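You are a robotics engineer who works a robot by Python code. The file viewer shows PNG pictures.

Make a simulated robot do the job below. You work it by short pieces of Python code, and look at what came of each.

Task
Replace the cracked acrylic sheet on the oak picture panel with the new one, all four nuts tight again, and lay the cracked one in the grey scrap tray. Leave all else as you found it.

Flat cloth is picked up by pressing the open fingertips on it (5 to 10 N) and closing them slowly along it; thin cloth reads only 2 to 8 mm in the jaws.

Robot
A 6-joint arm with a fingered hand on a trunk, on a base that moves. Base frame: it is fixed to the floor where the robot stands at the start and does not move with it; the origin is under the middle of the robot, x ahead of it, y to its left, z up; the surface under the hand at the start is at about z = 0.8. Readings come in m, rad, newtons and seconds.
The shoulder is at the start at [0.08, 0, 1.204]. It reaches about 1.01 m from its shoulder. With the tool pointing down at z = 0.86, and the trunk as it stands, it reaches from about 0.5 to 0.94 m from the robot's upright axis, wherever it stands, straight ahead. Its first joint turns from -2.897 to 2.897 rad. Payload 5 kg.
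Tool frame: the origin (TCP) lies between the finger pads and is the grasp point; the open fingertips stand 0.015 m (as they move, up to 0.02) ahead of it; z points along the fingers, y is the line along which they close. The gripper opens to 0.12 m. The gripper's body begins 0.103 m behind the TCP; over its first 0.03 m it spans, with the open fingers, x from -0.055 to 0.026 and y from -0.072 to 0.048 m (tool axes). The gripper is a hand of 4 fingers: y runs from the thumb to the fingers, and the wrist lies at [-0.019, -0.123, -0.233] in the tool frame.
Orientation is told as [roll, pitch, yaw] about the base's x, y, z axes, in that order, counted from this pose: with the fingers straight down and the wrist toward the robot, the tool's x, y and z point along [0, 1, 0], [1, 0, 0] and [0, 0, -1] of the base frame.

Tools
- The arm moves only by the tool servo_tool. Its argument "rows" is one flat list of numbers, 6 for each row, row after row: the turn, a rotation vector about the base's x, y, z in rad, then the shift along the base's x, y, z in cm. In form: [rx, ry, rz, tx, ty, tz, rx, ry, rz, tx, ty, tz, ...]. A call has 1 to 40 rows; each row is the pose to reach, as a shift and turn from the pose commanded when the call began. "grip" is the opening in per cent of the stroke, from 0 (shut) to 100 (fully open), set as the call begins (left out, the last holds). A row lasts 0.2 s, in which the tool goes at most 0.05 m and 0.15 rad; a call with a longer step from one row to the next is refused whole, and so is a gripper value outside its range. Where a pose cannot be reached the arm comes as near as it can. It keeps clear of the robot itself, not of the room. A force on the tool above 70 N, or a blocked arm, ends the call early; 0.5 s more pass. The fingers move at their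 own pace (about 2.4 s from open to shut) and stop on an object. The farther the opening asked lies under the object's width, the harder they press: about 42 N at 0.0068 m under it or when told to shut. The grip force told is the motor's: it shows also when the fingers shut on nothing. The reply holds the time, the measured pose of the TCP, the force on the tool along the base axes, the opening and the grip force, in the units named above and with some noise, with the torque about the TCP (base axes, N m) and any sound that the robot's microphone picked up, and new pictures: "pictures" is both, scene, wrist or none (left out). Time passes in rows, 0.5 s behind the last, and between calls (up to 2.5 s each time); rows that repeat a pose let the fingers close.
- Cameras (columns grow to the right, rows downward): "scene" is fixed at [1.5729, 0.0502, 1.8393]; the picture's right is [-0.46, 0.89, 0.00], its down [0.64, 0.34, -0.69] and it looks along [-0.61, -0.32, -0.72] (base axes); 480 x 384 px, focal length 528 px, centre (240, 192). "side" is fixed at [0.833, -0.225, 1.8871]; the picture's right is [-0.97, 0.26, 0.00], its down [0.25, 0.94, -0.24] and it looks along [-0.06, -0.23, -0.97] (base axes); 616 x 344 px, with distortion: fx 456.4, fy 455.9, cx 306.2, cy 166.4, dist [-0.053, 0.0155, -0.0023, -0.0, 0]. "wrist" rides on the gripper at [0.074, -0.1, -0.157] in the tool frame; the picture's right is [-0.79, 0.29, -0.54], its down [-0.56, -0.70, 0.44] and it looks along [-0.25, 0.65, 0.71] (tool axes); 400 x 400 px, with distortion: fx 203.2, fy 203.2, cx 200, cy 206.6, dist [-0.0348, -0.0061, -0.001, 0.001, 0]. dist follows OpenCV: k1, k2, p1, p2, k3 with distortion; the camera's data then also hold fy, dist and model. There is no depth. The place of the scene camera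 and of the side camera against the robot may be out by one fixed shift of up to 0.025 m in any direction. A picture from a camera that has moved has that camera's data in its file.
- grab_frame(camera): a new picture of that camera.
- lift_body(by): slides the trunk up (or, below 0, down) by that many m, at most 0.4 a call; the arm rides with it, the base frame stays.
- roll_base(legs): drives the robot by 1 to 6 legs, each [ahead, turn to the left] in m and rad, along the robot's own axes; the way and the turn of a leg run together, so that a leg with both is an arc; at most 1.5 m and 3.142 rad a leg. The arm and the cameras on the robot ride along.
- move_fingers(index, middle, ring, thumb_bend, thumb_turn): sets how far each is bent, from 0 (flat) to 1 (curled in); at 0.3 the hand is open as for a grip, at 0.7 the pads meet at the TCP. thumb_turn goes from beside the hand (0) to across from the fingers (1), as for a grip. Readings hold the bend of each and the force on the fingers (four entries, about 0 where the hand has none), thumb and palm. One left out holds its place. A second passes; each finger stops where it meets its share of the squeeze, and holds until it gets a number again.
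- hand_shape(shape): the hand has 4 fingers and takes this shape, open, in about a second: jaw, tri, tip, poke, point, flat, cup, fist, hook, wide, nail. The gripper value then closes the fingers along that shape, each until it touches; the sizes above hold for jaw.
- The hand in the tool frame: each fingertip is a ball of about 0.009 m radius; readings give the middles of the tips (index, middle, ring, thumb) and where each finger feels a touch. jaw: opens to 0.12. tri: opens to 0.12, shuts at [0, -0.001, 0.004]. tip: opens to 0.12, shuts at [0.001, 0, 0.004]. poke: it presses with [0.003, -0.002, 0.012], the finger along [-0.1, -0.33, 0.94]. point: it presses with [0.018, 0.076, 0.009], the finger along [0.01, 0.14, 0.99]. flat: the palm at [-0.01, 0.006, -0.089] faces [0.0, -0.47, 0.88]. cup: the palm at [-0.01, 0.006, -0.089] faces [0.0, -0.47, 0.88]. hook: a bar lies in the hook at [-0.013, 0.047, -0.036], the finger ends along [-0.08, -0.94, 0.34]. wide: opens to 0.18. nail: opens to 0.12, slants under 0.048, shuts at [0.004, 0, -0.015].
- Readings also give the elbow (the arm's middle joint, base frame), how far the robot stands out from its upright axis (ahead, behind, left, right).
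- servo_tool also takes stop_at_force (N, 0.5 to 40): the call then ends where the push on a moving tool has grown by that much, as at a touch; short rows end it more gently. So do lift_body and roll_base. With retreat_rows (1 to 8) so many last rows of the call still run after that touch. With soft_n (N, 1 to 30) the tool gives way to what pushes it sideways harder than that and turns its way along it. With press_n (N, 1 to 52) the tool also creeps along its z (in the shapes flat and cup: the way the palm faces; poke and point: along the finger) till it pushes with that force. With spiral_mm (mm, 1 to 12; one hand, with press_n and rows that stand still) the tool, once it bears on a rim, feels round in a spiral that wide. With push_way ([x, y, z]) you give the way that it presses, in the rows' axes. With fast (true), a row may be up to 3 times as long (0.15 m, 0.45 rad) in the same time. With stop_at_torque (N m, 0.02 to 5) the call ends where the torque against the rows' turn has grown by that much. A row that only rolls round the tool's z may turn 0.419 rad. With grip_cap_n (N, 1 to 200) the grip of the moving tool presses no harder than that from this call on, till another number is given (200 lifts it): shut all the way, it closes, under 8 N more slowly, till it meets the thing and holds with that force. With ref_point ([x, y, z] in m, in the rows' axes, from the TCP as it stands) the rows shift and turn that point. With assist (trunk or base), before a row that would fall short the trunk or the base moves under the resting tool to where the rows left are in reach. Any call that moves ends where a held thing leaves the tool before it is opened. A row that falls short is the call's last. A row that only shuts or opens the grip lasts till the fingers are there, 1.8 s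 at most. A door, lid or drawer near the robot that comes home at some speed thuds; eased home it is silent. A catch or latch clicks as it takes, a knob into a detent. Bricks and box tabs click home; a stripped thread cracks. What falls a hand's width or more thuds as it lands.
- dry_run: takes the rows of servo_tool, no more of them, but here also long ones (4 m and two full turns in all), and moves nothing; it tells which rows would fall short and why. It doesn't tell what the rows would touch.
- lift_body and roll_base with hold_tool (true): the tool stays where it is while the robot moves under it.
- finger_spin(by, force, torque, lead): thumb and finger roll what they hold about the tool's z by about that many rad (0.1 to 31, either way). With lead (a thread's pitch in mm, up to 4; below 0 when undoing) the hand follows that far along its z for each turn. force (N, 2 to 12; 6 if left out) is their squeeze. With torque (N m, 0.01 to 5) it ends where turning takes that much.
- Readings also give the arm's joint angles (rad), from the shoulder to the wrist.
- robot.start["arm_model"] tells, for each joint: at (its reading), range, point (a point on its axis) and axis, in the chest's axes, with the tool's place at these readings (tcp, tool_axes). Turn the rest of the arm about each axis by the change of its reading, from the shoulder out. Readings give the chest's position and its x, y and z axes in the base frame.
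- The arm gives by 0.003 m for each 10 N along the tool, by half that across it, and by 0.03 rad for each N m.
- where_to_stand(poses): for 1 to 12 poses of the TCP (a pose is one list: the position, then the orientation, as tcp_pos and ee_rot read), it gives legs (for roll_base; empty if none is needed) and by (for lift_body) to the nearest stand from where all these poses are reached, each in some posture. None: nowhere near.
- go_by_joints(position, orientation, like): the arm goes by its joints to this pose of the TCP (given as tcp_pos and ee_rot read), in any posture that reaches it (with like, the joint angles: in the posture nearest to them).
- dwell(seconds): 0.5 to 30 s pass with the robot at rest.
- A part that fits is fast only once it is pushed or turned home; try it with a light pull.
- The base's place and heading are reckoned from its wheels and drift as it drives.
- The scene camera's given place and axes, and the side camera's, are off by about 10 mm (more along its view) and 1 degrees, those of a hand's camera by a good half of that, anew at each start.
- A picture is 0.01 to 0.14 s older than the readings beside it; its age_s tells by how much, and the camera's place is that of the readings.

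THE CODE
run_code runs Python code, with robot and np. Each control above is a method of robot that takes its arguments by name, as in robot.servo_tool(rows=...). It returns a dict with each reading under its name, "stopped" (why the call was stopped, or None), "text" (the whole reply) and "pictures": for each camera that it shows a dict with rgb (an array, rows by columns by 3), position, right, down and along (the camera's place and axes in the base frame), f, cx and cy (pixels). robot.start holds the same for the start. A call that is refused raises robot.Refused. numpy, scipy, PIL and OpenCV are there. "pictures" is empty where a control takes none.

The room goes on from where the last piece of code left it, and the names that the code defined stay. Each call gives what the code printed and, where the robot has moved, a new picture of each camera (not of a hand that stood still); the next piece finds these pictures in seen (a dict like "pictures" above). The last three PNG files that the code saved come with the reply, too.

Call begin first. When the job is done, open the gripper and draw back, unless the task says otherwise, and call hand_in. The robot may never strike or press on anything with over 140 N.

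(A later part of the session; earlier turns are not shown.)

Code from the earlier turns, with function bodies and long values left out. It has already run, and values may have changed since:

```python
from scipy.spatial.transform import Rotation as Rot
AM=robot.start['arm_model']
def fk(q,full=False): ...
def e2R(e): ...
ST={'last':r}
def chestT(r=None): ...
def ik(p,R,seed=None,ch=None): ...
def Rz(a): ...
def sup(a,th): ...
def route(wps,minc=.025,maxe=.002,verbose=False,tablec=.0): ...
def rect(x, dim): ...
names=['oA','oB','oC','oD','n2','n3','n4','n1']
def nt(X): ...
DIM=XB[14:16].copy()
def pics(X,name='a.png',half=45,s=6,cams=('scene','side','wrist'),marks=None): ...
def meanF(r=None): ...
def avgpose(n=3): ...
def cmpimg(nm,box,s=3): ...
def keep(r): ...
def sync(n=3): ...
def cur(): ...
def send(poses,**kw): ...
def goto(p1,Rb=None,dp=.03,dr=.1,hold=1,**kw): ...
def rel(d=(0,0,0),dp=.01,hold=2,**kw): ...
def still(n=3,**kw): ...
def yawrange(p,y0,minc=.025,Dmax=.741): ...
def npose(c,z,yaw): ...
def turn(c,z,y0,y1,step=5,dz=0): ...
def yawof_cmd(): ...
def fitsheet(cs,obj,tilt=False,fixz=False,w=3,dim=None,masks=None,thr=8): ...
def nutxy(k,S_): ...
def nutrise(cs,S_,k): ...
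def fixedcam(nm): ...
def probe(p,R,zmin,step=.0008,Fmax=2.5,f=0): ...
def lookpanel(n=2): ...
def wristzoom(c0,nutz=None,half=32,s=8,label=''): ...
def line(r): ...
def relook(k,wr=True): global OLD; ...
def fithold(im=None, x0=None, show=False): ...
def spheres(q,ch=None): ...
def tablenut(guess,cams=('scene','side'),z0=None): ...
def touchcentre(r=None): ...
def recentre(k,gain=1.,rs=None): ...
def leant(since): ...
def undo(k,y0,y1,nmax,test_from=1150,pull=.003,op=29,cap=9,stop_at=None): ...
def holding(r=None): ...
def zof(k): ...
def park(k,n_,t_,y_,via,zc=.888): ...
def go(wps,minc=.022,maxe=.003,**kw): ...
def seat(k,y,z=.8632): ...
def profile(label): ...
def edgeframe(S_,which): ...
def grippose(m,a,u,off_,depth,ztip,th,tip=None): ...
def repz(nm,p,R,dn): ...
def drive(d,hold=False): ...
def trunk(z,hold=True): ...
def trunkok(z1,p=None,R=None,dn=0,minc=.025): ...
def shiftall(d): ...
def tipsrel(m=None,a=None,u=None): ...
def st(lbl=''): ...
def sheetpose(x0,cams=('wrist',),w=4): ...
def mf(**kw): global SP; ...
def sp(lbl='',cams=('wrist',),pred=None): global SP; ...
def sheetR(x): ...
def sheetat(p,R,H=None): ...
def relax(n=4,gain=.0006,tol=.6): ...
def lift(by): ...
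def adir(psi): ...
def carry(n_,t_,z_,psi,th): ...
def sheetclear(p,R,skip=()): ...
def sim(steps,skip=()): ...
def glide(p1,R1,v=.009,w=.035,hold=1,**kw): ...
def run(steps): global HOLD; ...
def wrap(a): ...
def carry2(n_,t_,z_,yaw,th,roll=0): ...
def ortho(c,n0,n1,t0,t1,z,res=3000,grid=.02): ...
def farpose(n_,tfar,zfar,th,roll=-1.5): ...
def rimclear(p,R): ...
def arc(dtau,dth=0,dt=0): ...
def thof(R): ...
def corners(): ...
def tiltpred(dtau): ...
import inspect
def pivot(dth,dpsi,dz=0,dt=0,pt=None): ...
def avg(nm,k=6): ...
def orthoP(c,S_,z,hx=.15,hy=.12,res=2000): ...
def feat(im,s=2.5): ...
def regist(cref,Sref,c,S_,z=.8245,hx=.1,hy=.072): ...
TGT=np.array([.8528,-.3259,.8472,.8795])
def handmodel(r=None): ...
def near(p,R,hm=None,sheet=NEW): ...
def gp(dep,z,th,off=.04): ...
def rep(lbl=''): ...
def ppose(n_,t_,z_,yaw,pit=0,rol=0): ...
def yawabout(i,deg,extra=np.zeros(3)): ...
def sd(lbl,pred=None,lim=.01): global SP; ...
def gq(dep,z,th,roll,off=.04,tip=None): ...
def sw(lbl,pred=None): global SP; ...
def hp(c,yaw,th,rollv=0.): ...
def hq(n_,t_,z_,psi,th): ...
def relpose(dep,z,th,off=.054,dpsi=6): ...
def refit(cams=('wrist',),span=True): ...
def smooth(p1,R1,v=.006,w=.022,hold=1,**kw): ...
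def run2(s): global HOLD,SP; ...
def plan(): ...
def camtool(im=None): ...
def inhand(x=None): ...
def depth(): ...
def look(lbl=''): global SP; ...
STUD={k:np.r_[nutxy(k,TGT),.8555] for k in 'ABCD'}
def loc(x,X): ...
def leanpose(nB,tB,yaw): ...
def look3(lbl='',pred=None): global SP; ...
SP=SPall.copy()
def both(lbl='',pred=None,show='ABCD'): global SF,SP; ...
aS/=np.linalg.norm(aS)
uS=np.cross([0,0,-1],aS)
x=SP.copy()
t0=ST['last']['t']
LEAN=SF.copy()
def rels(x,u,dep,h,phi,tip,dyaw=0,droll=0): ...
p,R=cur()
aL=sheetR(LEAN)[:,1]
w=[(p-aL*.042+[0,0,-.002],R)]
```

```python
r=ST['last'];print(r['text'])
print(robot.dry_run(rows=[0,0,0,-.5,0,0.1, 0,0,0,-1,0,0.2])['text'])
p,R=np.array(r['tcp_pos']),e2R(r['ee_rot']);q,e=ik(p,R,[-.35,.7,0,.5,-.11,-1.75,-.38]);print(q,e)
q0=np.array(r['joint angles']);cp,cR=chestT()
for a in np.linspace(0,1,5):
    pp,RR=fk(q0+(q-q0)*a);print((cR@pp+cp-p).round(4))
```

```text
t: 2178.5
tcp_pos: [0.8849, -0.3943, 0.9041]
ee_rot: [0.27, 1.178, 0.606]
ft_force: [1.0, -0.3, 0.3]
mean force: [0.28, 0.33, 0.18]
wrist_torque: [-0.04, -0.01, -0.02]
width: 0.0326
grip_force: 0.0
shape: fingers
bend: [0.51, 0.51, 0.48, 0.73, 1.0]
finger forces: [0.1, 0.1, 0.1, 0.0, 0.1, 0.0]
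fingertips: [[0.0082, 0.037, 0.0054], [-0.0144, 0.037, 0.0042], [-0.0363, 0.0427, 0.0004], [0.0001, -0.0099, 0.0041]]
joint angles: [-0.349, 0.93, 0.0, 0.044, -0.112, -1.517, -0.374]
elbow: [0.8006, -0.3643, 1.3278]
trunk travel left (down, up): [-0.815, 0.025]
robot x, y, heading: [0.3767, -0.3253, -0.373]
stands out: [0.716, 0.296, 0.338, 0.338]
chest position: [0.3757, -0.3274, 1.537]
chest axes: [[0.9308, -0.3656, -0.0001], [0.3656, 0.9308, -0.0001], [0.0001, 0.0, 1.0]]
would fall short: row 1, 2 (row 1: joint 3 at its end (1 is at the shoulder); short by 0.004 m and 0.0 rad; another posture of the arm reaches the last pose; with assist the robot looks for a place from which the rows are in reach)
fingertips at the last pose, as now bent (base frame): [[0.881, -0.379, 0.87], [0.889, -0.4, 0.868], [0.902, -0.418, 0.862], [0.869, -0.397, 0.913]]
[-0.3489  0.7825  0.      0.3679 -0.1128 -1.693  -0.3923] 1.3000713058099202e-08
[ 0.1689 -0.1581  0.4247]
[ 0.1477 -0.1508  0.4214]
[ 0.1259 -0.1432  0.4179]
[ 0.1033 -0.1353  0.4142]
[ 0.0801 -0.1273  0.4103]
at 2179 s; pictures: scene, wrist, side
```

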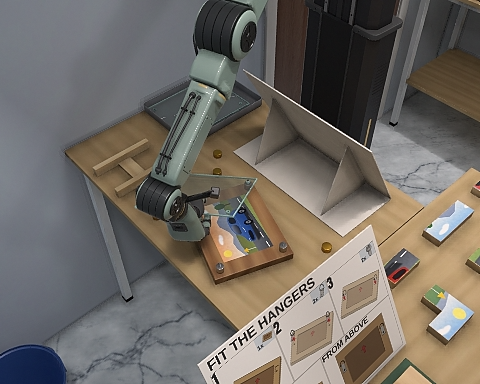

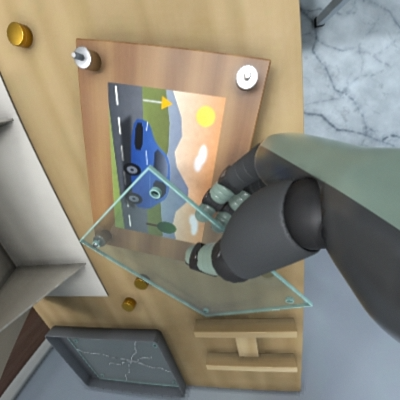

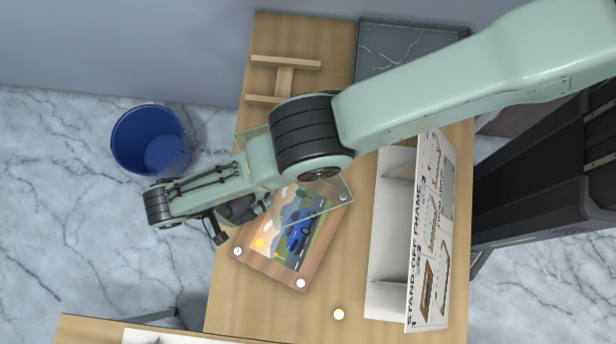

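```python
print(robot.start['arm_model'])
import builtins
used=set()
for nm,f in list(globals().items()):
    if inspect.isfunction(f) and f.__globals__ is globals():
        def names(co):
            s=set(co.co_names)
            for c in co.co_consts:
                if hasattr(c,'co_names'): s|=names(c)
            return s
        used|={n for n in names(f.__code__) if n in globals() and not inspect.isfunction(globals()[n]) and not inspect.ismodule(globals()[n])}
print(sorted(used))
```

```text
{'at': [-0.03735, 0.79482, 0.0, 1.85982, -0.02478, -2.00922, 0.0192], 'range': [[-2.86234, 2.86234], [-1.15192, 2.16421], [0.0, 0.0], [0.03491, 2.56563], [-2.86234, 2.86234], [-2.00713, 2.00713], [-3.00197, 3.00197]], 'point': [[0.0799, 0.0, 0.1051], [0.0799, 0.0, 0.0001], [0.167, 0.0032, -0.0855], [0.3974, 0.0119, -0.2574], [0.4824, 0.015, -0.1794], [0.5905, 0.0191, 0.0249], [0.6326, 0.0191, -0.031]], 'axis': [[0.0001, 0.0, -1.0], [0.0374, -0.9993, 0.0], [0.0, 0.0, 0.0], [0.0374, -0.9993, 0.0], [0.4675, 0.0175, 0.8838], [0.0155, -0.9998, 0.0116], [0.6018, 0.0, -0.7986]], 'slides': [False, False, False, False, False, False, False], 'tcp': [0.7134, 0.0385, -0.2081], 'tool_axes': [[-0.0001, 1.0, 0.0], [1.0, 0.0001, 0.0], [0.0, 0.0, -1.0]]}
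['AM', 'CAL', 'CAMR', 'CAMp', 'CEN', 'CMD', 'CPOS', 'DIM', 'DIRS', 'EE', 'FIX', 'FOREOFF', 'FTIP', 'GRID', 'HAND', 'HOLD', 'HS_c', 'HS_r', 'HTc', 'HTr', 'IDX', 'JA', 'JP', 'L1', 'L2', 'LOG', 'MN', 'NEW', 'NLOC', 'NOTES', 'NR', 'NUT', 'NZ0', 'NZ1', 'OLD', 'ORG', 'P', 'PANEL', 'PARKAT', 'PARKED', 'PITCH', 'PO', 'PT', 'R0', 'RNG', 'Rot', 'SF', 'SP', 'SPall', 'ST', 'STK', 'STUD', 'T', 'TGT', 'TH_', 'TI', 'VIEWS', 'W', 'WR', 'XB', 'ZT', 'aN', 'aO', 'aT', 'h0', 'mN', 'mO', 'mT', 'nn', 'off', 'q0', 'r_', 'rng', 'robot', 'sh', 'tt', 'uN', 'uO', 'uT', 'wp', 'x']
at 2179 s; pictures: none, as the robot has not moved
```

```python
q0=np.array(AM['at']);t0=ST['last']['t']
r=ST['last'];qn=np.array(r['joint angles']);cp,cR=chestT();pp,RR=fk(qn);print('fk check',(cR@pp+cp-r['tcp_pos']).round(4))
p,R=cur()
for d in [0,.02,.04]: print(near(p+cR[:,0]*d,R,sheet=LEAN))
r=keep(robot.roll_base(legs=[[.04,0]],stop_at_force=5));print(r['stopped'],nt([*r['robot x, y, heading'][:2],0]));sync(2)
r=ST['last'];p,R=np.array(r['tcp_pos']),e2R(r['ee_rot']);print(near(p,R,sheet=LEAN))
q,e=ik(p,R,[-.35,.7,0,.5,-.11,-1.75,-.38]);print(q,e);qn=np.array(r['joint angles']);cp,cR=chestT()
for a in np.linspace(0,1,5):
    pp,RR=fk(qn+(q-qn)*a);print((cR@pp+cp-p).round(4))
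both('out',LEAN)
```

```text
fk check [ 0.0001  0.     -0.0001]
{'table': 0.0399, 'panel': 0.0204, 'studs': 0.058, 'nuts': 0.0965, 'rest': 0.2153, 'sheet': 0.0068}
{'table': 0.0399, 'panel': 0.0276, 'studs': 0.0633, 'nuts': 0.0916, 'rest': 0.2153, 'sheet': 0.0098}
{'table': 0.0399, 'panel': 0.0297, 'studs': 0.0682, 'nuts': 0.09, 'rest': 0.2153, 'sheet': 0.0156}
None [ 0.503  -0.1838  0.    ]
{'table': 0.0398, 'panel': 0.0301, 'studs': 0.0682, 'nuts': 0.0905, 'rest': 0.2159, 'sheet': 0.0161}
[-0.3465  0.7846  0.      0.3644 -0.1146 -1.6901 -0.3958] 2.0441909538827793e-08
[-0.0005  0.0017 -0.0001]
[ 0.0011  0.0012 -0.0011]
[ 0.0017  0.0007 -0.0014]
[ 0.0014  0.0003 -0.0011]
[ 0.  0. -0.]
out 2180.9 [0.51, 0.51, 0.48, 0.73] [0.0, 0.0, 0.1, 0.0, 0.0] F [0.1 0.1 0.1] depth [-0.0128, -0.0172, -0.0245, -0.0122] h [-0.0271, -0.0263, -0.0311, 0.02]
    wrist [ 0.8224 -0.452   0.854   1.7708 -0.3002 -0.1801] ([110], 0.06) {'A': [-0.014, -0.0194, -0.0019], 'B': [0.1112, 0.0801, 0.0057]}
    fixed [ 0.8198 -0.4528  0.8547  1.7713 -0.2968 -0.1697] ([81, 71], 0.06) {'A': [-0.014, -0.0217, -0.0034], 'B': [0.1114, 0.0776, 0.0051]}
at 2181 s; pictures: scene, wrist, side
```

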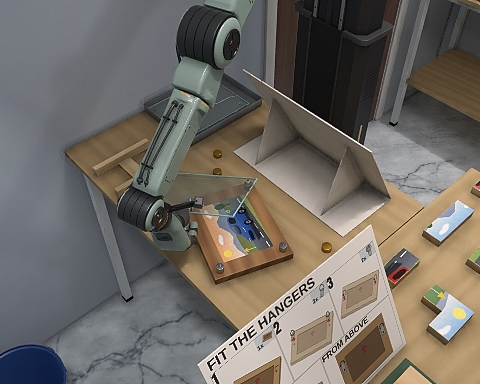

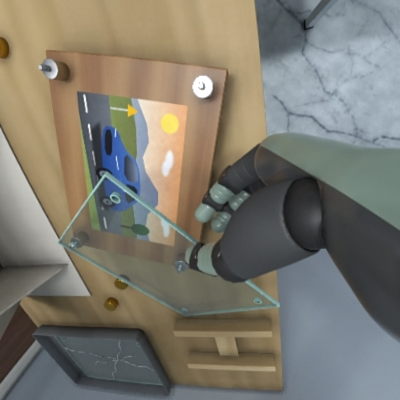

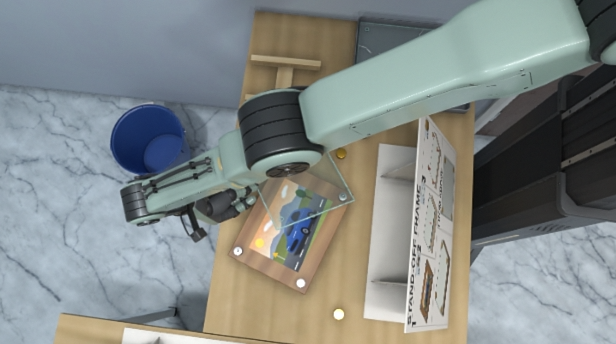

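```python
t0=ST['last']['t'];r=ST['last'];p,R=np.array(r['tcp_pos']),e2R(r['ee_rot'])
p2=p+[0,0,.012];q,e=ik(p2,R,[-.35,.7,0,.5,-.11,-1.75,-.38]);print(q,e,near(p2,R,sheet=LEAN))
r=keep(robot.go_by_joints(position=[float(v) for v in p2],orientation=[float(v) for v in r['ee_rot']],like=[float(v) for v in q]));print(r['stopped'],r['joint angles'],r['tcp_pos'],r['chest position']);sync(2)
assert r['joint angles'][3]>.35
THP={}
for b in [.80,.84,.87,.90,.93]:
    keep(robot.move_fingers(index=.42,middle=.42,ring=.42,thumb_bend=b));r=keep(robot.dwell(seconds=.7));print(b,r['bend'],r['fingertips'][3],r['finger forces']);THP[b]=r['fingertips'][3]
both('free',LEAN)
```

```text
[-0.3465  0.7259  0.      0.5225 -0.1165 -1.7888 -0.4074] 4.538422548233032e-13 {'table': 0.0518, 'panel': 0.0416, 'studs': 0.0729, 'nuts': 0.0962, 'rest': 0.2178, 'sheet': 0.0139}
None [-0.349, 0.721, 0.0, 0.534, -0.115, -1.794, -0.407] [0.9231, -0.4078, 0.917] [0.4146, -0.3407, 1.5367]
0.8 [0.42, 0.42, 0.42, 0.81, 1.0] [0.0048, 0.0121, -0.0067] [0.0, 0.0, 0.0, 0.1, 0.0, 0.0]
0.84 [0.42, 0.42, 0.42, 0.85, 1.0] [0.0071, 0.0192, -0.012] [0.0, 0.0, 0.1, 0.0, 0.0, 0.1]
0.87 [0.42, 0.42, 0.42, 0.98, 0.65] [0.0231, 0.0232, -0.0157] [0.0, 0.1, 0.0, 0.0, 0.1, 0.0]
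0.9 [0.42, 0.42, 0.42, 1.0, 0.31] [0.0508, 0.0286, -0.0281] [0.0, 0.0, 0.0, 0.1, 0.1, 0.0]
0.93 [0.42, 0.42, 0.42, 1.0, 0.36] [0.0445, 0.0362, -0.0377] [0.1, 0.1, 0.0, 0.0, 0.0, 0.1]
free 2192.9 [0.42, 0.42, 0.42, 1.0] [0.1, 0.1, 0.0, 0.0, 0.0] F [-0.   0.1  0.4] depth [-0.0171, -0.0215, -0.0281, -0.0533] h [-0.03, -0.0295, -0.0276, -0.0136]
    wrist [ 0.8222 -0.4518  0.8541  1.7712 -0.301  -0.1796] ([130], 0.07) {'A': [-0.0143, -0.0195, -0.002], 'B': [0.111, 0.0799, 0.0058]}
    fixed [ 0.82   -0.4525  0.855   1.7726 -0.2976 -0.1716] ([80, 81], 0.08) {'A': [-0.0143, -0.0214, -0.0036], 'B': [0.1112, 0.0777, 0.0047]}
at 2193 s; pictures: scene, wrist, side
```

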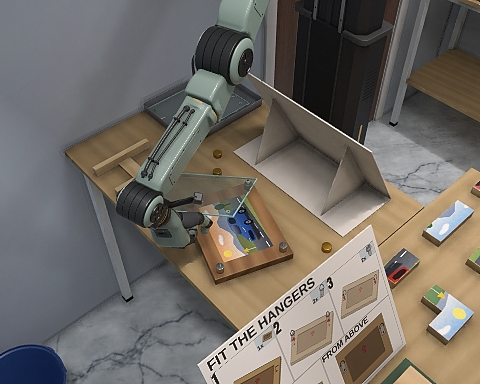

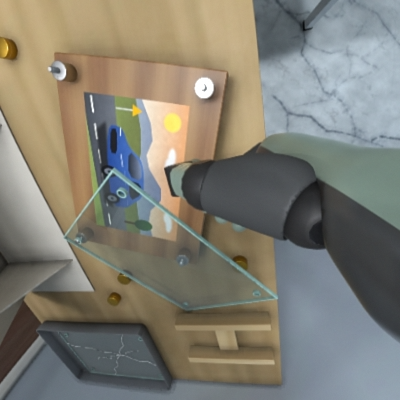

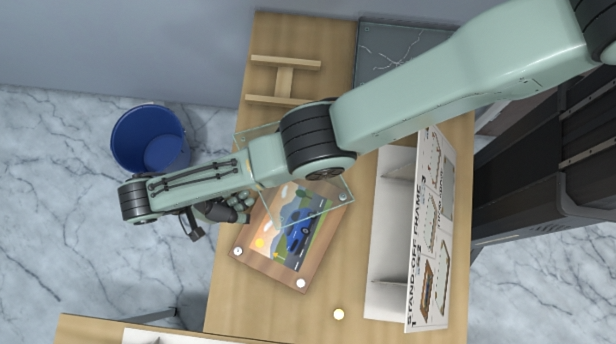

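```python
keep(robot.move_fingers(thumb_bend=.70,thumb_turn=1));keep(robot.dwell(seconds=.8))
keep(robot.move_fingers(index=.50));keep(robot.move_fingers(middle=.50,ring=.47));r=keep(robot.dwell(seconds=.5));print(r['bend'],r['fingertips'])
both('ready',LEAN);LW=SP.copy();TI=np.array(r['fingertips'][0])
wps=[rels(LW,.04,-.014,-.018,14,TI,-4),rels(LW,.04,.04,-.017,14,TI,-4)]
print([ (thof(w[1]),near(*w,sheet=LW)) for w in wps])
HOLD=None;sim([('tool',*w) for w in wps])
p,R=wps[-1];HOLD=(R.T@(LW[:3]-p),R.T@sheetR(LW))
def plan():
    return [('tool',*hp(LEAN[:3]+[0,0,.03],LEAN[3],24,-.08)),('tool',*hp(np.r_[LEAN[:2]+[.005,.02],.89],LEAN[3]-.1,20)),('tool',*hp(np.r_[(LEAN[:2]+TGT[:2])/2,.885],1.3,20)),('tool',*hp(np.r_[TGT[:2],.88],TGT[3],20)),('tool',*hp(np.r_[TGT[:2],.858],TGT[3],20))]
sim([('tool',*w) for w in wps]+plan(),skip=('s.new','s.panel'))
```

```text
[0.5, 0.5, 0.47, 0.72, 1.0] [[0.0082, 0.0389, 0.0047], [-0.0129, 0.0389, 0.0044], [-0.0358, 0.0451, 0.0002], [-0.0003, -0.0095, 0.0044]]
ready 2197.6 [0.5, 0.5, 0.47, 0.72] [0.1, 0.1, 0.1, 0.0, 0.1] F [-0.2 -0.1 -0.1] depth [-0.0172, -0.0205, -0.0284, -0.0156] h [-0.0175, -0.0168, -0.0221, 0.0311]
    wrist [ 0.8219 -0.4517  0.8539  1.7703 -0.3013 -0.1786] ([118], 0.06) {'A': [-0.0143, -0.0199, -0.0018], 'B': [0.1109, 0.0796, 0.0061]}
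    fixed [ 0.8199 -0.4525  0.8548  1.7718 -0.2963 -0.1721] ([81, 87], 0.07) {'A': [-0.0142, -0.0215, -0.0034], 'B': [0.1112, 0.0777, 0.0048]}
[(np.float64(30.071352162612303), {'table': 0.048, 'panel': 0.0403, 'studs': 0.0785, 'nuts': 0.0917, 'rest': 0.2152, 'sheet': 0.0096}), (np.float64(30.071352162612303), {'table': 0.033, 'panel': 0.014, 'studs': 0.026, 'nuts': 0.075, 'rest': 0.1864, 'sheet': 0.0041})]
tool err 0.0000 j4 0.66 j6 1.88 j7 0.40 [-0.24  0.53  0.    0.92  0.07 -1.88 -0.33] {'table': (0.054, 'tip')}
tool err 0.0000 j4 1.00 j6 1.94 j7 0.35 [-0.21  0.38  0.    1.13  0.05 -1.94 -0.35] {'table': (0.039, 'tip')}
tool err 0.0000 j4 0.66 j6 1.88 j7 0.40 [-0.24  0.53  0.    0.92  0.07 -1.88 -0.33] {'table': (0.054, 'tip')}
tool err 0.0000 j4 1.00 j6 1.94 j7 0.35 [-0.21  0.38  0.    1.13  0.05 -1.94 -0.35] {'table': (0.039, 'tip')}
tool err 0.0032 j4 1.05 j6 2.01 j7 0.33 [-0.27  0.44  0.    1.05 -0.04 -2.01 -0.28] {'table': (0.047, 'tip')}
tool err 0.0019 j4 0.92 j6 2.01 j7 0.22 [-0.3   0.51  0.    0.92 -0.05 -2.   -0.11] {'table': (0.057, 'hand')}
tool err 0.0000 j4 0.84 j6 1.99 j7 0.21 [-0.23  0.55  0.    0.84  0.12 -1.95  0.21] {'table': (0.052, 'hand')}
tool err 0.0000 j4 0.85 j6 1.94 j7 0.61 [-0.19  0.46  0.    0.97  0.33 -1.91  0.61] {'table': (0.047, 'hand')}
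tool err 0.0000 j4 0.86 j6 1.87 j7 0.59 [-0.19  0.49  0.    0.86  0.32 -1.83  0.58] {'table': (0.025, 'hand')}
at 2198 s; pictures: scene, wrist, side
```

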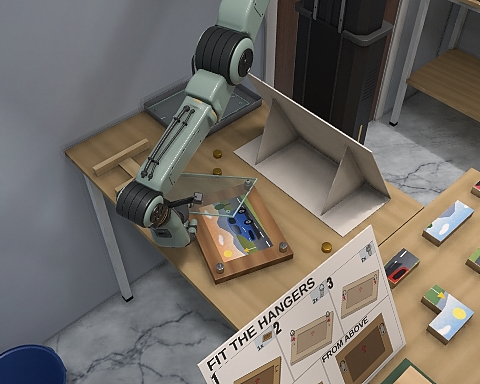

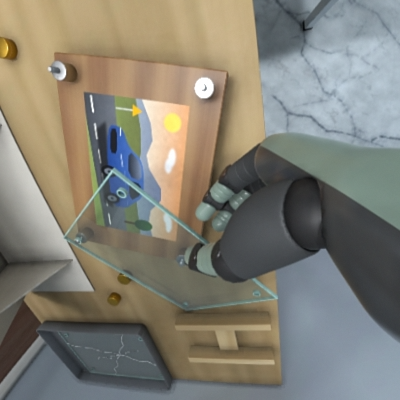

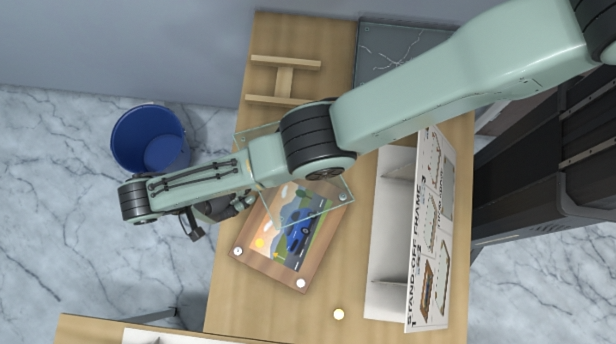

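```python
t0=ST['last']['t'];HOLD=None
sim([('tool',*wps[0]),('trunk',1.558),('tool',*wps[1])])
smooth(*wps[0],hold=1);trunk(1.558);both('lined',LEAN);LW=SP.copy()
for dep in [.005,.022,.033,.040]:
    smooth(*rels(LW,.04,dep,-.017,14,TI,-4),v=.004,hold=1);both(dep,LEAN,show='B')
    if max(ST['last']['finger forces'])>.5: break
print(depth(),leant(t0))
```

```text
tool err 0.0000 j4 0.66 j6 1.88 j7 0.40 [-0.24  0.53  0.    0.92  0.07 -1.88 -0.33] {'table': (0.054, 'tip')}
trunk err 0.0000 j4 0.81 j6 1.87 j7 0.33 [-0.24  0.56  0.    0.81  0.06 -1.8  -0.33] {'table': (0.054, 'tip')}
tool err 0.0000 j4 0.90 j6 1.86 j7 0.36 [-0.21  0.4   0.    1.04  0.05 -1.86 -0.36] {'table': (0.039, 'tip')}
trunk None [0.4131, -0.3426, 1.5578]
lined 2203.1 [0.5, 0.5, 0.47, 0.72] [0.0, 0.0, 0.0, 0.0, 0.0] F [-0.1 -0.1 -0.4] depth [-0.0133, -0.0121, -0.016, -0.0013] h [-0.0193, -0.0192, -0.0241, 0.0278]
    wrist [ 0.8224 -0.4537  0.855   1.7711 -0.3019 -0.1766] ([116], 0.07) {'A': [-0.0126, -0.0194, -0.0032], 'B': [0.1128, 0.08, 0.005]}
    fixed [ 0.8199 -0.4525  0.8546  1.772  -0.2975 -0.1741] ([93, 71], 0.07) {'A': [-0.0142, -0.0217, -0.0032], 'B': [0.1112, 0.0776, 0.0048]}
0.005 2205.0 [0.5, 0.5, 0.47, 0.72] [0.0, 0.1, 0.0, 0.0, 0.1] F [0.7 0.  0.2] depth [0.0045, 0.0057, 0.0018, 0.0165] h [-0.0158, -0.0157, -0.0207, 0.0313]
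    wrist [ 0.822  -0.4524  0.855   1.7683 -0.3004 -0.1806] ([111], 0.07) {'B': [0.1112, 0.0801, 0.0047]}
    fixed [ 0.8199 -0.453   0.8551  1.7719 -0.3001 -0.1643] ([79, 75], 0.06) {'B': [0.1116, 0.0775, 0.0056]}
0.022 2206.7 [0.5, 0.5, 0.47, 0.72] [0.0, 0.0, 0.1, 0.0, 0.0] F [ 0.4  0.2 -0.3] depth [0.0222, 0.0234, 0.0194, 0.0341] h [-0.0159, -0.0158, -0.0208, 0.0311]
    wrist [ 0.8228 -0.4535  0.8553  1.7702 -0.3038 -0.1788] ([108], 0.06) {'B': [0.1125, 0.0806, 0.0048]}
    fixed [ 0.8199 -0.453   0.8551  1.7721 -0.3003 -0.1639] ([75, 79], 0.07) {'B': [0.1116, 0.0775, 0.0056]}
0.033 2209.0 [0.5, 0.5, 0.47, 0.72] [0.0, 0.1, 0.0, 0.0, 0.1] F [ 0.1  0.2 -0.6] depth [0.0319, 0.033, 0.029, 0.0437] h [-0.0165, -0.0164, -0.0214, 0.0306]
    wrist [ 0.8233 -0.4528  0.8562  1.7699 -0.3027 -0.1777] ([106], 0.06) {'B': [0.1118, 0.0815, 0.0043]}
    fixed [ 0.8198 -0.4526  0.8548  1.7711 -0.2981 -0.172 ] ([80, 81], 0.08) {'B': [0.1112, 0.0776, 0.005]}
0.04 2210.1 [0.5, 0.5, 0.47, 0.72] [0.0, 0.0, 0.0, 0.0, 0.1] F [ 0.8 -0.2  0.1] depth [0.0384, 0.0396, 0.0356, 0.0503] h [-0.0169, -0.0168, -0.0218, 0.0302]
    wrist [ 0.8214 -0.4526  0.8545  1.7696 -0.3029 -0.1806] ([100], 0.07) {'B': [0.1114, 0.0793, 0.0051]}
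    fixed [ 0.8198 -0.4526  0.8546  1.7708 -0.2979 -0.1725] ([83, 82], 0.08) {'B': [0.1112, 0.0776, 0.005]}
[[ 0.0389  0.0384 -0.0169]
 [ 0.0178  0.0396 -0.0168]
 [-0.0054  0.0356 -0.0218]
 [ 0.0313  0.0503  0.0302]] False
at 2210 s; pictures: scene, wrist, side
```

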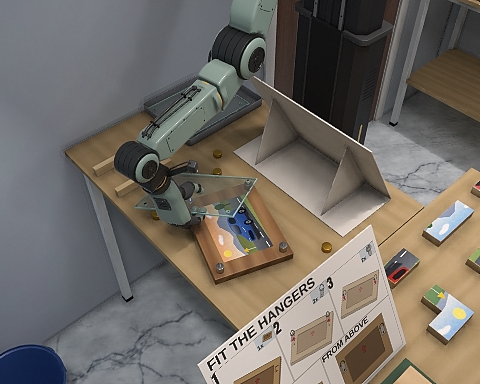

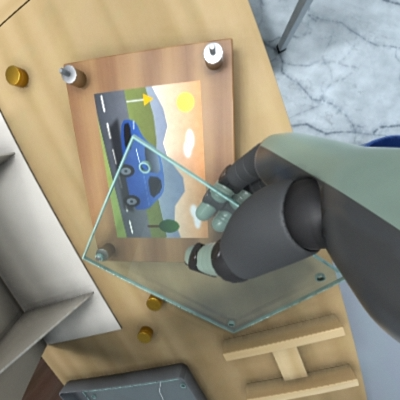

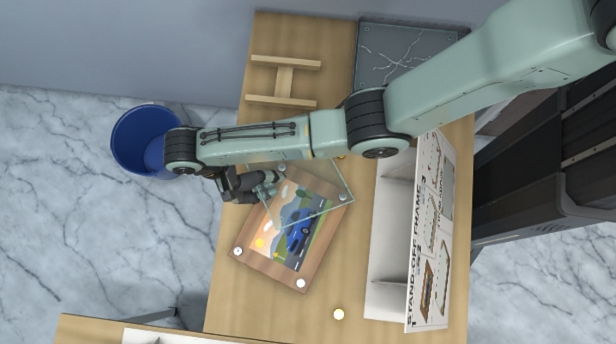

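```python
t0=ST['last']['t']
p,R=cur();smooth(p+sheetR(LW)[:,2]*.0012,R,hold=0)
keep(robot.move_fingers(thumb_bend=.82));print(ST['last']['bend'],ST['last']['fingertips'][3])
keep(robot.move_fingers(thumb_bend=.85,index=.54,middle=.535,ring=.50));both('close',show='AB');print(ST['last']['fingertips'])
keep(robot.dwell(seconds=1));both('wait',show='AB');print(ST['last']['fingertips'],ST['last'].get('touch'))
```

```text
[0.5, 0.5, 0.47, 0.82, 1.0] [0.0053, 0.0165, -0.0089]
close 2212.9 [0.53, 0.53, 0.5, 0.82] [11.6, 4.6, 0.1, 0.0, 13.6] F [ 0.  -0.1  0.2] depth [0.0413, 0.041, 0.0376, 0.0268] h [-0.0125, -0.0121, -0.0167, 0.0059]
    wrist [ 0.8226 -0.4517  0.8568  1.7707 -0.2861 -0.1771] ([100], 0.08) {'A': [-0.0147, -0.0184, -0.0041], 'B': [0.1104, 0.0813, 0.0025]}
    fixed [ 0.8201 -0.4529  0.8559  1.7735 -0.2863 -0.1685] ([87, 74], 0.09) {'A': [-0.014, -0.0211, -0.0043], 'B': [0.1114, 0.0781, 0.0033]}
[[0.0074, 0.0347, 0.0055], [-0.015, 0.0348, 0.0035], [-0.036, 0.0404, 0.0], [0.0075, 0.0208, -0.0134]]
wait 2213.9 [0.52, 0.52, 0.5, 0.81] [8.4, 3.6, 0.0, 0.0, 11.2] F [ 0.8 -0.4  0. ] depth [0.0405, 0.0423, 0.0364, 0.0287] h [-0.0134, -0.0131, -0.0168, 0.005]
    wrist [ 0.8226 -0.4523  0.8553  1.7654 -0.3044 -0.1825] ([94], 0.07) {'A': [-0.0138, -0.0189, -0.0031], 'B': [0.1109, 0.0811, 0.0049]}
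    fixed [ 0.8195 -0.4529  0.8544  1.7675 -0.2949 -0.1729] ([89, 79], 0.09) {'A': [-0.0138, -0.0222, -0.0032], 'B': [0.1111, 0.0776, 0.0049]}
[[0.0061, 0.0353, 0.0059], [-0.0145, 0.035, 0.0062], [-0.036, 0.0404, 0.0], [0.0071, 0.0203, -0.01]] [[0.0069, 0.0284, 0.0042], [-0.0134, 0.028, 0.0039], None, [0.0068, 0.0282, -0.0082]]
at 2214 s; pictures: scene, wrist, side
```

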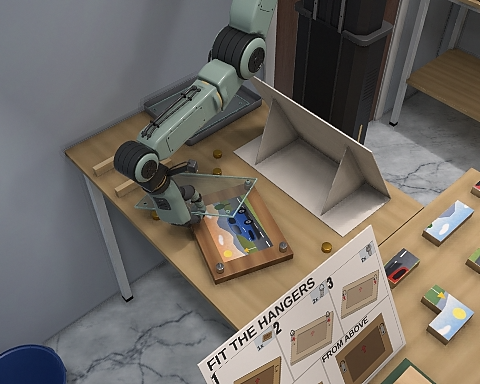

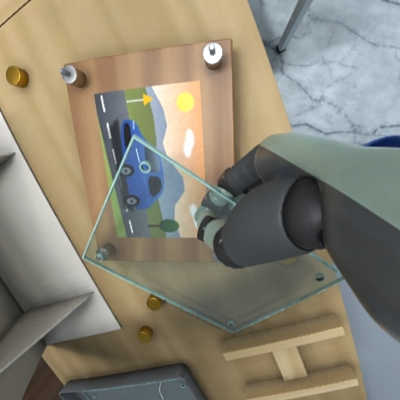

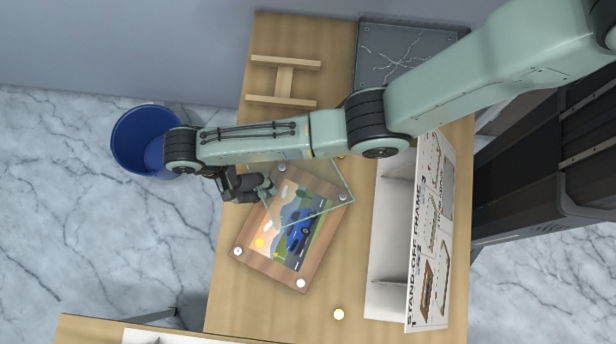

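```python
t0=ST['last']['t']
for dz in [.006,.007,.007]:
    p,R=cur();smooth(p+[0,0,dz],R,v=.002,hold=2);x=SP.copy();x[2]+=dz*.6;both('up',x,show='AB');print('    ',rect(SF,DIM)[:,2].round(3),ST['last']['fingertips'][3])
    if np.linalg.norm(meanF()[:2])>2.5 or meanF()[2]<-4: break
```

```text
up 2215.7 [0.55, 0.55, 0.5, 0.82] [8.9, 4.5, 0.1, 0.0, 11.1] F [ 2.8 -0.9 -2.3] depth [0.0395, 0.0409, 0.0357, 0.029] h [-0.0112, -0.0124, -0.0198, 0.0063]
    wrist [ 0.8206 -0.4536  0.8629  1.7669 -0.3538 -0.165 ] ([98], 0.07) {'A': [-0.0143, -0.0181, -0.0123], 'B': [0.1111, 0.0804, 0.0026]}
    fixed [ 0.8185 -0.4534  0.8605  1.7677 -0.3507 -0.1577] ([89, 81], 0.09) {'A': [-0.0145, -0.0208, -0.0106], 'B': [0.111, 0.0774, 0.0048]}
     [0.874 0.807 0.846 0.914] [0.0065, 0.016, -0.0085]
at 2216 s; pictures: scene, wrist, side
```

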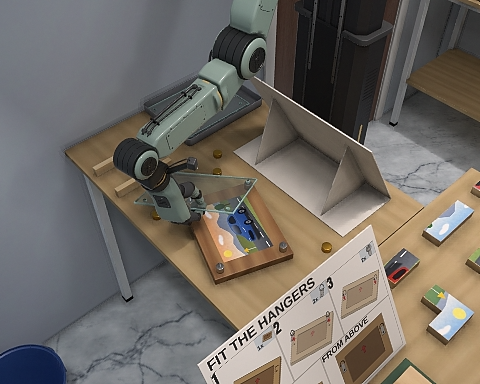

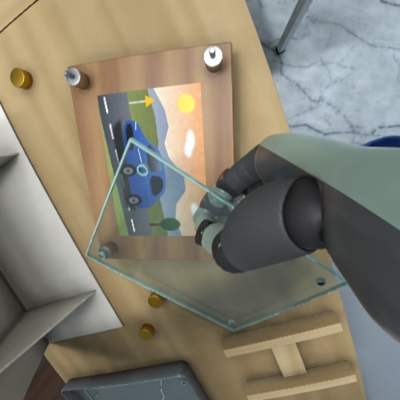

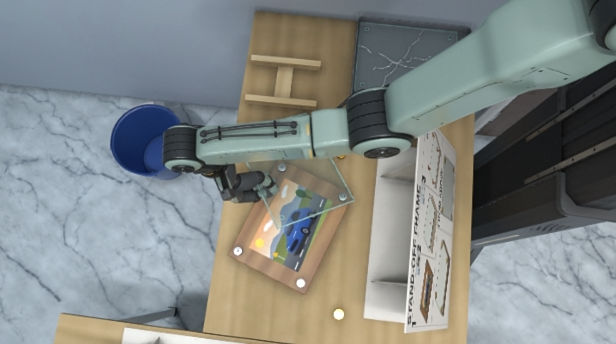

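```python
t0=ST['last']['t']
def about(X,axis,deg,d=np.zeros(3)):
    p,R=cur();M=Rot.from_rotvec(np.array(axis)*np.radians(deg)).as_matrix();return X+M@(p-X)+d,M@R
for i in range(6):
    F=meanF().copy();F[2]=0;F=F*(np.linalg.norm(F)>.8)
    uS=sheetR(SF)[:,0].copy();uS[2]=0;uS/=np.linalg.norm(uS)
    free=loc(SF,STUD['B'])[2]<-.006
    if free: break
    dz=.004 if np.linalg.norm(F)<2 else .002
    smooth(*about(STUD['B'],uS,1.2,F*.0005+[0,0,dz]),v=.002,hold=2);x=SP.copy();x[2]+=.002;both('up',x,show='AB');print('    ',rect(SF,DIM)[:,2].round(3),ST['last']['fingertips'][3],thof(cur()[1]).round(1),ST['last']['joint angles'][5])
    if np.linalg.norm(meanF()[:2])>4 or meanF()[2]<-5: break
```

```text
up 2217.0 [0.55, 0.55, 0.5, 0.82] [8.7, 4.6, 0.0, 0.0, 11.1] F [ 0.1  0.5 -2.3] depth [0.0394, 0.0408, 0.0357, 0.0286] h [-0.0117, -0.0125, -0.0196, 0.0056]
    wrist [ 0.8214 -0.4539  0.8591  1.7619 -0.3577 -0.1791] ([103], 0.07) {'A': [-0.0132, -0.0187, -0.0085], 'B': [0.1117, 0.0805, 0.0054]}
    fixed [ 0.8185 -0.4537  0.859   1.7636 -0.3485 -0.1726] ([89, 88], 0.09) {'A': [-0.014, -0.0215, -0.0091], 'B': [0.111, 0.0776, 0.0045]}
     [0.871 0.803 0.847 0.915] [0.0065, 0.016, -0.0085] 28.9 -1.885
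up 2218.1 [0.55, 0.55, 0.5, 0.82] [8.4, 4.6, 0.1, 0.0, 11.1] F [ 0.   0.2 -2.4] depth [0.0392, 0.0409, 0.0364, 0.0287] h [-0.0116, -0.0124, -0.0196, 0.0064]
    wrist [ 0.8231 -0.453   0.8594  1.7723 -0.3621 -0.1787] ([107], 0.06) {'A': [-0.014, -0.0168, -0.008], 'B': [0.112, 0.0811, 0.0057]}
    fixed [ 0.8198 -0.4537  0.8594  1.7719 -0.3539 -0.1746] ([80, 82], 0.09) {'A': [-0.014, -0.0199, -0.0091], 'B': [0.1118, 0.0781, 0.0043]}
     [0.872 0.803 0.847 0.916] [0.0073, 0.0148, -0.0078] 27.8 -1.887
up 2219.2 [0.55, 0.55, 0.5, 0.82] [8.2, 4.4, 0.0, 0.0, 10.6] F [-1.1  0.4 -2.4] depth [0.0389, 0.0408, 0.0367, 0.0279] h [-0.0117, -0.0123, -0.0196, 0.0061]
    wrist [ 0.8225 -0.4538  0.862   1.7767 -0.371  -0.1762] ([100], 0.06) {'A': [-0.0139, -0.0164, -0.0109], 'B': [0.1126, 0.0807, 0.0037]}
    fixed [ 0.82   -0.4534  0.8605  1.7761 -0.3647 -0.1728] ([80, 87], 0.07) {'A': [-0.0145, -0.0192, -0.0102], 'B': [0.1118, 0.0781, 0.0042]}
     [0.874 0.803 0.847 0.918] [0.0073, 0.0148, -0.0078] 26.6 -1.89
up 2220.3 [0.55, 0.55, 0.5, 0.81] [8.1, 4.6, 0.0, 0.1, 10.6] F [-1.   0.1 -2.7] depth [0.0389, 0.0408, 0.0369, 0.0274] h [-0.0118, -0.0123, -0.0196, 0.0069]
    wrist [ 0.823  -0.4536  0.8607  1.7764 -0.3766 -0.178 ] ([104], 0.05) {'A': [-0.0138, -0.0163, -0.0096], 'B': [0.1127, 0.0808, 0.0053]}
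    fixed [ 0.8201 -0.4533  0.8608  1.7782 -0.3666 -0.1736] ([80, 88], 0.08) {'A': [-0.0148, -0.0189, -0.0104], 'B': [0.1118, 0.0781, 0.004]}
     [0.874 0.803 0.847 0.918] [0.0072, 0.0137, -0.0081] 25.4 -1.892
up 2221.4 [0.55, 0.55, 0.5, 0.81] [8.0, 4.7, 0.1, 0.0, 10.4] F [ 0.1  0.5 -2.1] depth [0.0391, 0.0413, 0.0377, 0.0271] h [-0.0117, -0.0122, -0.0195, 0.0066]
    wrist [ 0.8224 -0.4524  0.8621  1.7788 -0.3813 -0.1794] ([101], 0.06) {'A': [-0.0153, -0.016, -0.0108], 'B': [0.1114, 0.0807, 0.0042]}
    fixed [ 0.8203 -0.4529  0.8617  1.782  -0.3734 -0.1761] ([81, 84], 0.08) {'A': [-0.0153, -0.0182, -0.0111], 'B': [0.1116, 0.0782, 0.0034]}
     [0.876 0.803 0.848 0.92 ] [0.0072, 0.0137, -0.0081] 24.2 -1.892
DOUBT (array([ 0.8153, -0.4487,  0.8525,  1.7953, -0.3527, -0.167 ]), [95], 0.04)
Traceback (most recent call last):
  File "code177", line 10, in <module>
    smooth(*about(STUD['B'],uS,1.2,F*.0005+[0,0,dz]),v=.002,hold=2);x=SP.copy();x[2]+=.002;both('up',x,show='AB');print('    ',rect(SF,DIM)[:,2].round(3),ST['last']['fingertips'][3],thof(cur()[1]).round(1),ST['last']['joint angles'][5])
                                                                                           ~~~~^^^^^^^^^^^^^^^^^^
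  File "code164", line 5, in both
    if fw[1][0]<70 or np.linalg.norm(fw[0][:3]-x0[:3])>.012: print('DOUBT',fw);fw=refit()[0]
                                                                                  ~~~~~^^
  File "code152", line 7, in refit
    M=HOLD[1]@Rot.from_rotvec([-dt_,dr,0]).as_matrix()@Rz(dy);c_=piv+M@HOLD[1].T@(HOLD[0]-piv);x=sheetat(p,R,(c_,M));C=rect(x,DIM)
      ~~~~^^^
TypeError: 'NoneType' object is not subscriptable
at 2223 s; pictures: scene, wrist, side
```

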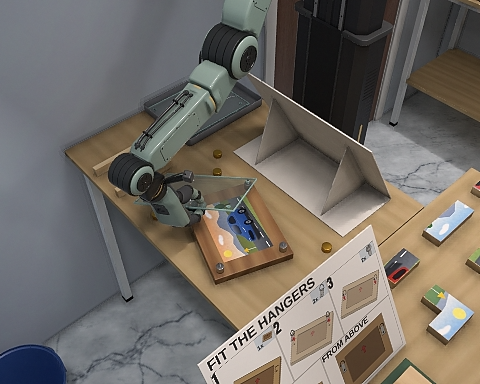

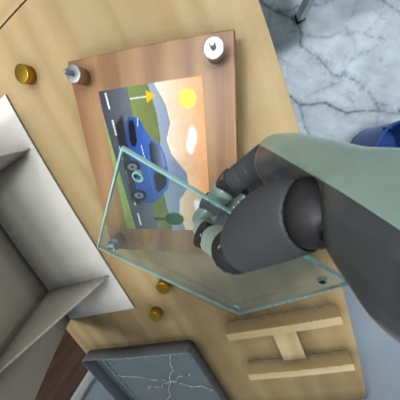

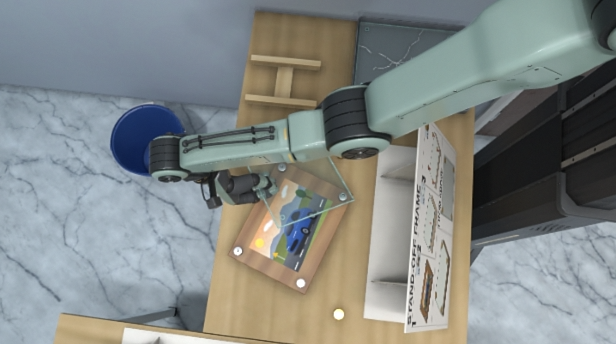

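```python
t0=ST['last']['t']
SP=SF.copy();HOLD=inhand()
both('now',SF,show='AB')
w=rels(LW,.04,.040,-.0165,10,TI,-4);p,R=cur()
Rm=Rot.from_rotvec(Rot.from_matrix(w[1]@R.T).as_rotvec()*.5).as_matrix()@R
smooth((p+w[0])/2,Rm,v=.002,hold=1);both('half',(SF+LEAN)/2,show='AB')
keep(robot.move_fingers(index=.505,middle=.505,ring=.47));both('off',show='AB')
smooth(*w,v=.002,hold=1)
keep(robot.move_fingers(thumb_bend=.76));both('open',LEAN,show='AB');print(ST['last']['fingertips'])
```

```text
now 2222.5 [0.55, 0.55, 0.5, 0.81] [7.6, 4.3, 0.0, 0.0, 9.9] F [-1.8  0.6 -3. ] depth [0.0389, 0.0411, 0.0378, 0.0272] h [-0.0119, -0.0123, -0.0196, 0.0055]
    wrist [ 0.8229 -0.452   0.8629  1.7798 -0.3878 -0.1786] ([99], 0.04) {'A': [-0.0158, -0.0151, -0.0114], 'B': [0.1111, 0.0813, 0.0043]}
    fixed [ 0.8202 -0.4533  0.8624  1.7813 -0.3811 -0.1681] ([89, 88], 0.07) {'A': [-0.015, -0.018, -0.0122], 'B': [0.112, 0.0781, 0.0041]}
half 2224.0 [0.55, 0.55, 0.5, 0.81] [8.1, 3.6, 0.0, 0.1, 9.7] F [ 0.9 -0.1 -2.1] depth [0.0391, 0.0397, 0.037, 0.0283] h [-0.0125, -0.0117, -0.0206, 0.0054]
    wrist [ 0.8208 -0.4543  0.8595  1.7667 -0.3602 -0.1799] ([100], 0.05) {'A': [-0.0132, -0.0191, -0.0091], 'B': [0.1122, 0.0795, 0.0046]}
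    fixed [ 0.819  -0.4541  0.8595  1.7673 -0.3521 -0.1696] ([82, 86], 0.07) {'A': [-0.0137, -0.0208, -0.0096], 'B': [0.1117, 0.0777, 0.0045]}
off 2225.3 [0.46, 0.54, 0.47, 0.88] [0.0, 2.2, 0.0, 0.0, 0.6] F [ 0.3 -0.1 -0.9] depth [0.0353, 0.0392, 0.0341, 0.0247] h [-0.0234, -0.0118, -0.022, 0.0081]
    wrist [ 0.8197 -0.4544  0.858   1.7561 -0.3443 -0.1799] ([96], 0.05) {'A': [-0.0128, -0.0209, -0.0078], 'B': [0.1114, 0.0793, 0.005]}
    fixed [ 0.8184 -0.4539  0.8573  1.759  -0.3264 -0.1733] ([84, 84], 0.08) {'A': [-0.0135, -0.0224, -0.0071], 'B': [0.1109, 0.0777, 0.0045]}
  >> 2226.0 stopped in row 2: the held thing left the tool; the commanded pose is now the measured one
STOPPED stopped in row 2: the held thing left the tool; the commanded pose is now the measured one
open 2227.3 [0.46, 0.49, 0.47, 0.78] [0.1, 0.4, 0.0, 0.0, 0.0] F [ 0.3 -0.4 -1.2] depth [0.0363, 0.0386, 0.0352, 0.0366] h [-0.0176, -0.0137, -0.016, 0.0246]
    wrist [ 0.8217 -0.4539  0.8559  1.7608 -0.3012 -0.181 ] ([101], 0.06) {'A': [-0.0125, -0.0199, -0.0043], 'B': [0.1118, 0.0807, 0.0039]}
    fixed [ 0.8192 -0.4531  0.8549  1.764  -0.3007 -0.1684] ([82, 83], 0.07) {'A': [-0.0136, -0.0224, -0.0039], 'B': [0.111, 0.0776, 0.0055]}
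[[0.0074, 0.0445, 0.0042], [-0.0152, 0.0408, 0.0042], [-0.0359, 0.044, -0.0005], [0.0126, 0.0026, -0.0012]]
at 2227 s; pictures: scene, wrist, side
```

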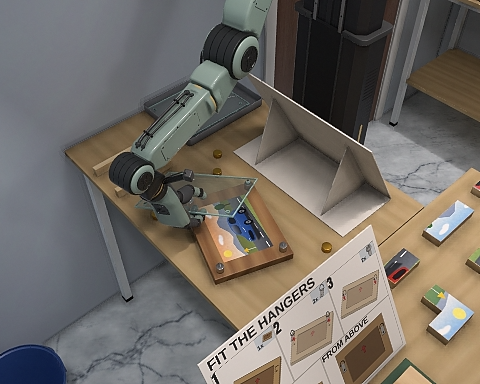

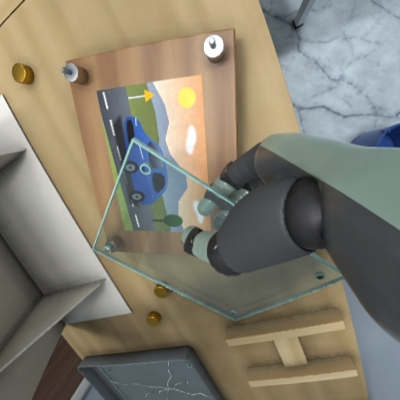

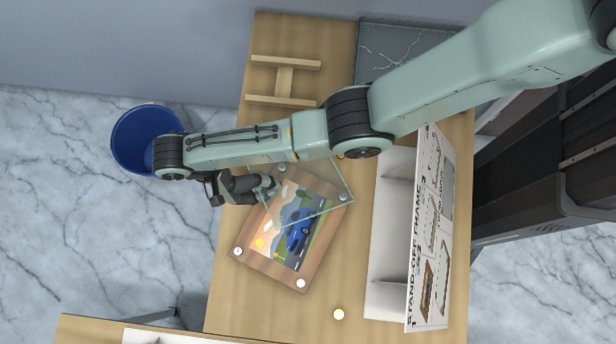

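```python
t0=ST['last']['t']
keep(robot.move_fingers(index=.48,middle=.48,ring=.46,thumb_bend=.74));r=keep(robot.dwell(seconds=1));print(r['bend'],r['fingertips'],r['finger forces'])
sync(2);both('free',SF,show='B');LW=SP.copy();TI=np.array([.008,.042,.0045])
smooth(*rels(LW,.04,.038,-.018,10,TI,-4),v=.003,hold=0)
smooth(*rels(LW,.04,.046,-.0155,10,TI,-4),v=.003,hold=2);both('deep',SF,show='B');print(ST['last']['bend'],ST['last']['fingertips'],near(*cur(),sheet=LW))
```

```text
[0.48, 0.48, 0.46, 0.76, 0.97] [[0.0074, 0.0419, 0.0048], [-0.0139, 0.044, 0.0049], [-0.0352, 0.0458, 0.0], [0.0127, -0.0026, 0.0008]] [0.0, 0.0, 0.1, 0.0, 0.0, 0.0]
free 2230.4 [0.48, 0.48, 0.46, 0.76] [0.0, 0.1, 0.0, 0.1, 0.1] F [ 0.   0.2 -0. ] depth [0.0367, 0.0382, 0.0348, 0.0388] h [-0.0147, -0.0166, -0.0175, 0.0299]
    wrist [ 0.8215 -0.4539  0.8556  1.7604 -0.301  -0.1799] ([105], 0.07) {'B': [0.1118, 0.0805, 0.0041]}
    fixed [ 0.8194 -0.4531  0.8547  1.7636 -0.2961 -0.1687] ([77, 83], 0.08) {'B': [0.111, 0.0779, 0.0054]}
deep 2232.9 [0.48, 0.48, 0.46, 0.76] [0.0, 0.0, 0.1, 0.0, 0.0] F [-0.1 -0.2 -0.6] depth [0.0464, 0.0468, 0.0432, 0.0492] h [-0.0153, -0.016, -0.0169, 0.0305]
    wrist [ 0.8204 -0.4524  0.8534  1.7586 -0.2982 -0.1796] ([97], 0.05) {'B': [0.1104, 0.0793, 0.0062]}
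    fixed [ 0.8188 -0.4534  0.8543  1.7613 -0.2939 -0.1718] ([75, 78], 0.09) {'B': [0.1111, 0.0775, 0.0051]}
[0.48, 0.48, 0.46, 0.76, 0.97] [[0.0077, 0.043, 0.0059], [-0.0139, 0.044, 0.0049], [-0.0352, 0.0458, 0.0], [0.0127, -0.0026, 0.0008]] {'table': 0.0347, 'panel': 0.0143, 'studs': 0.0179, 'nuts': 0.0718, 'rest': 0.1798, 'sheet': 0.0036}
at 2233 s; pictures: scene, wrist, side
```

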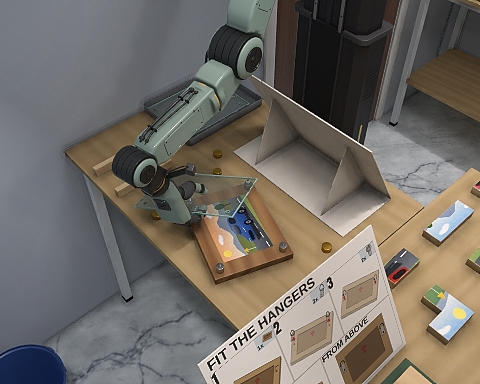

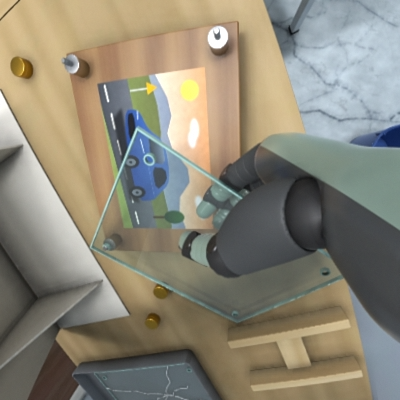

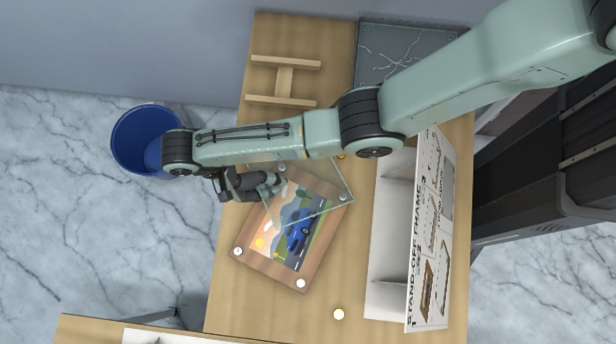

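```python
keep(robot.move_fingers(thumb_bend=.85,thumb_turn=1));keep(robot.dwell(seconds=.7));both('thumb',SF,show='B');print(ST['last']['bend'],ST['last']['fingertips'])
if abs(ST['last']['fingertips'][3][0]-.007)<.003 and ST['last']['fingertips'][3][2]<-.011:
    keep(robot.move_fingers(index=.53,middle=.53,ring=.495));both('close',SF,show='B');print(ST['last']['fingertips'])
    keep(robot.dwell(seconds=1));both('wait',SF,show='AB');print(ST['last']['fingertips'],ST['last'].get('touch'))
```

```text
thumb 2234.6 [0.48, 0.48, 0.46, 0.85] [0.3, 0.1, 0.0, 0.1, 0.0] F [-0.2 -0.  -0. ] depth [0.0458, 0.047, 0.0434, 0.0314] h [-0.0147, -0.0164, -0.0172, 0.0074]
    wrist [ 0.8207 -0.4525  0.8537  1.7581 -0.2993 -0.1805] ([98], 0.06) {'B': [0.1104, 0.0796, 0.006]}
    fixed [ 0.8188 -0.4535  0.8543  1.7604 -0.2931 -0.1722] ([77, 80], 0.09) {'B': [0.111, 0.0776, 0.005]}
[0.48, 0.48, 0.46, 0.85, 1.0] [[0.0072, 0.0422, 0.0049], [-0.0139, 0.044, 0.0049], [-0.0352, 0.0458, 0.0], [0.0069, 0.0231, -0.0133]]
close 2235.8 [0.53, 0.55, 0.49, 0.84] [12.2, 6.1, 0.1, 0.0, 16.0] F [ 0.6 -0.   0.1] depth [0.0456, 0.0469, 0.0436, 0.0335] h [-0.0119, -0.0121, -0.0225, 0.0052]
    wrist [ 0.8184 -0.4567  0.8653  1.7418 -0.2548 -0.0587] ([121], 0.07) {'B': [0.112, 0.0803, 0.0041]}
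    fixed [ 0.8157 -0.4551  0.865   1.7418 -0.2488 -0.0524] ([89, 86], 0.05) {'B': [0.11, 0.0779, 0.0041]}
[[0.0068, 0.0352, 0.004], [-0.0151, 0.0327, 0.0033], [-0.0358, 0.0414, 0.0004], [0.0068, 0.021, -0.0117]]
wait 2236.8 [0.52, 0.54, 0.49, 0.85] [12.7, 6.2, 0.1, 0.1, 16.6] F [ 0.3  0.2 -0.1] depth [0.0455, 0.047, 0.0438, 0.0333] h [-0.0111, -0.0112, -0.0215, 0.006]
    wrist [ 0.8189 -0.4572  0.8641  1.7466 -0.2598 -0.0605] ([127], 0.07) {'A': [-0.0097, -0.0211, -0.0139], 'B': [0.113, 0.0799, 0.0054]}
    fixed [ 0.8166 -0.4558  0.8634  1.7487 -0.2537 -0.0578] ([83, 85], 0.07) {'A': [-0.0114, -0.0234, -0.0135], 'B': [0.1114, 0.0775, 0.0054]}
[[0.0068, 0.0352, 0.004], [-0.0151, 0.0327, 0.0033], [-0.0358, 0.0414, 0.0004], [0.0068, 0.021, -0.0117]] [[0.008, 0.0289, 0.0037], [-0.0142, 0.027, 0.0022], None, [0.0058, 0.0285, -0.0089]]
at 2237 s; pictures: scene, wrist, side
```

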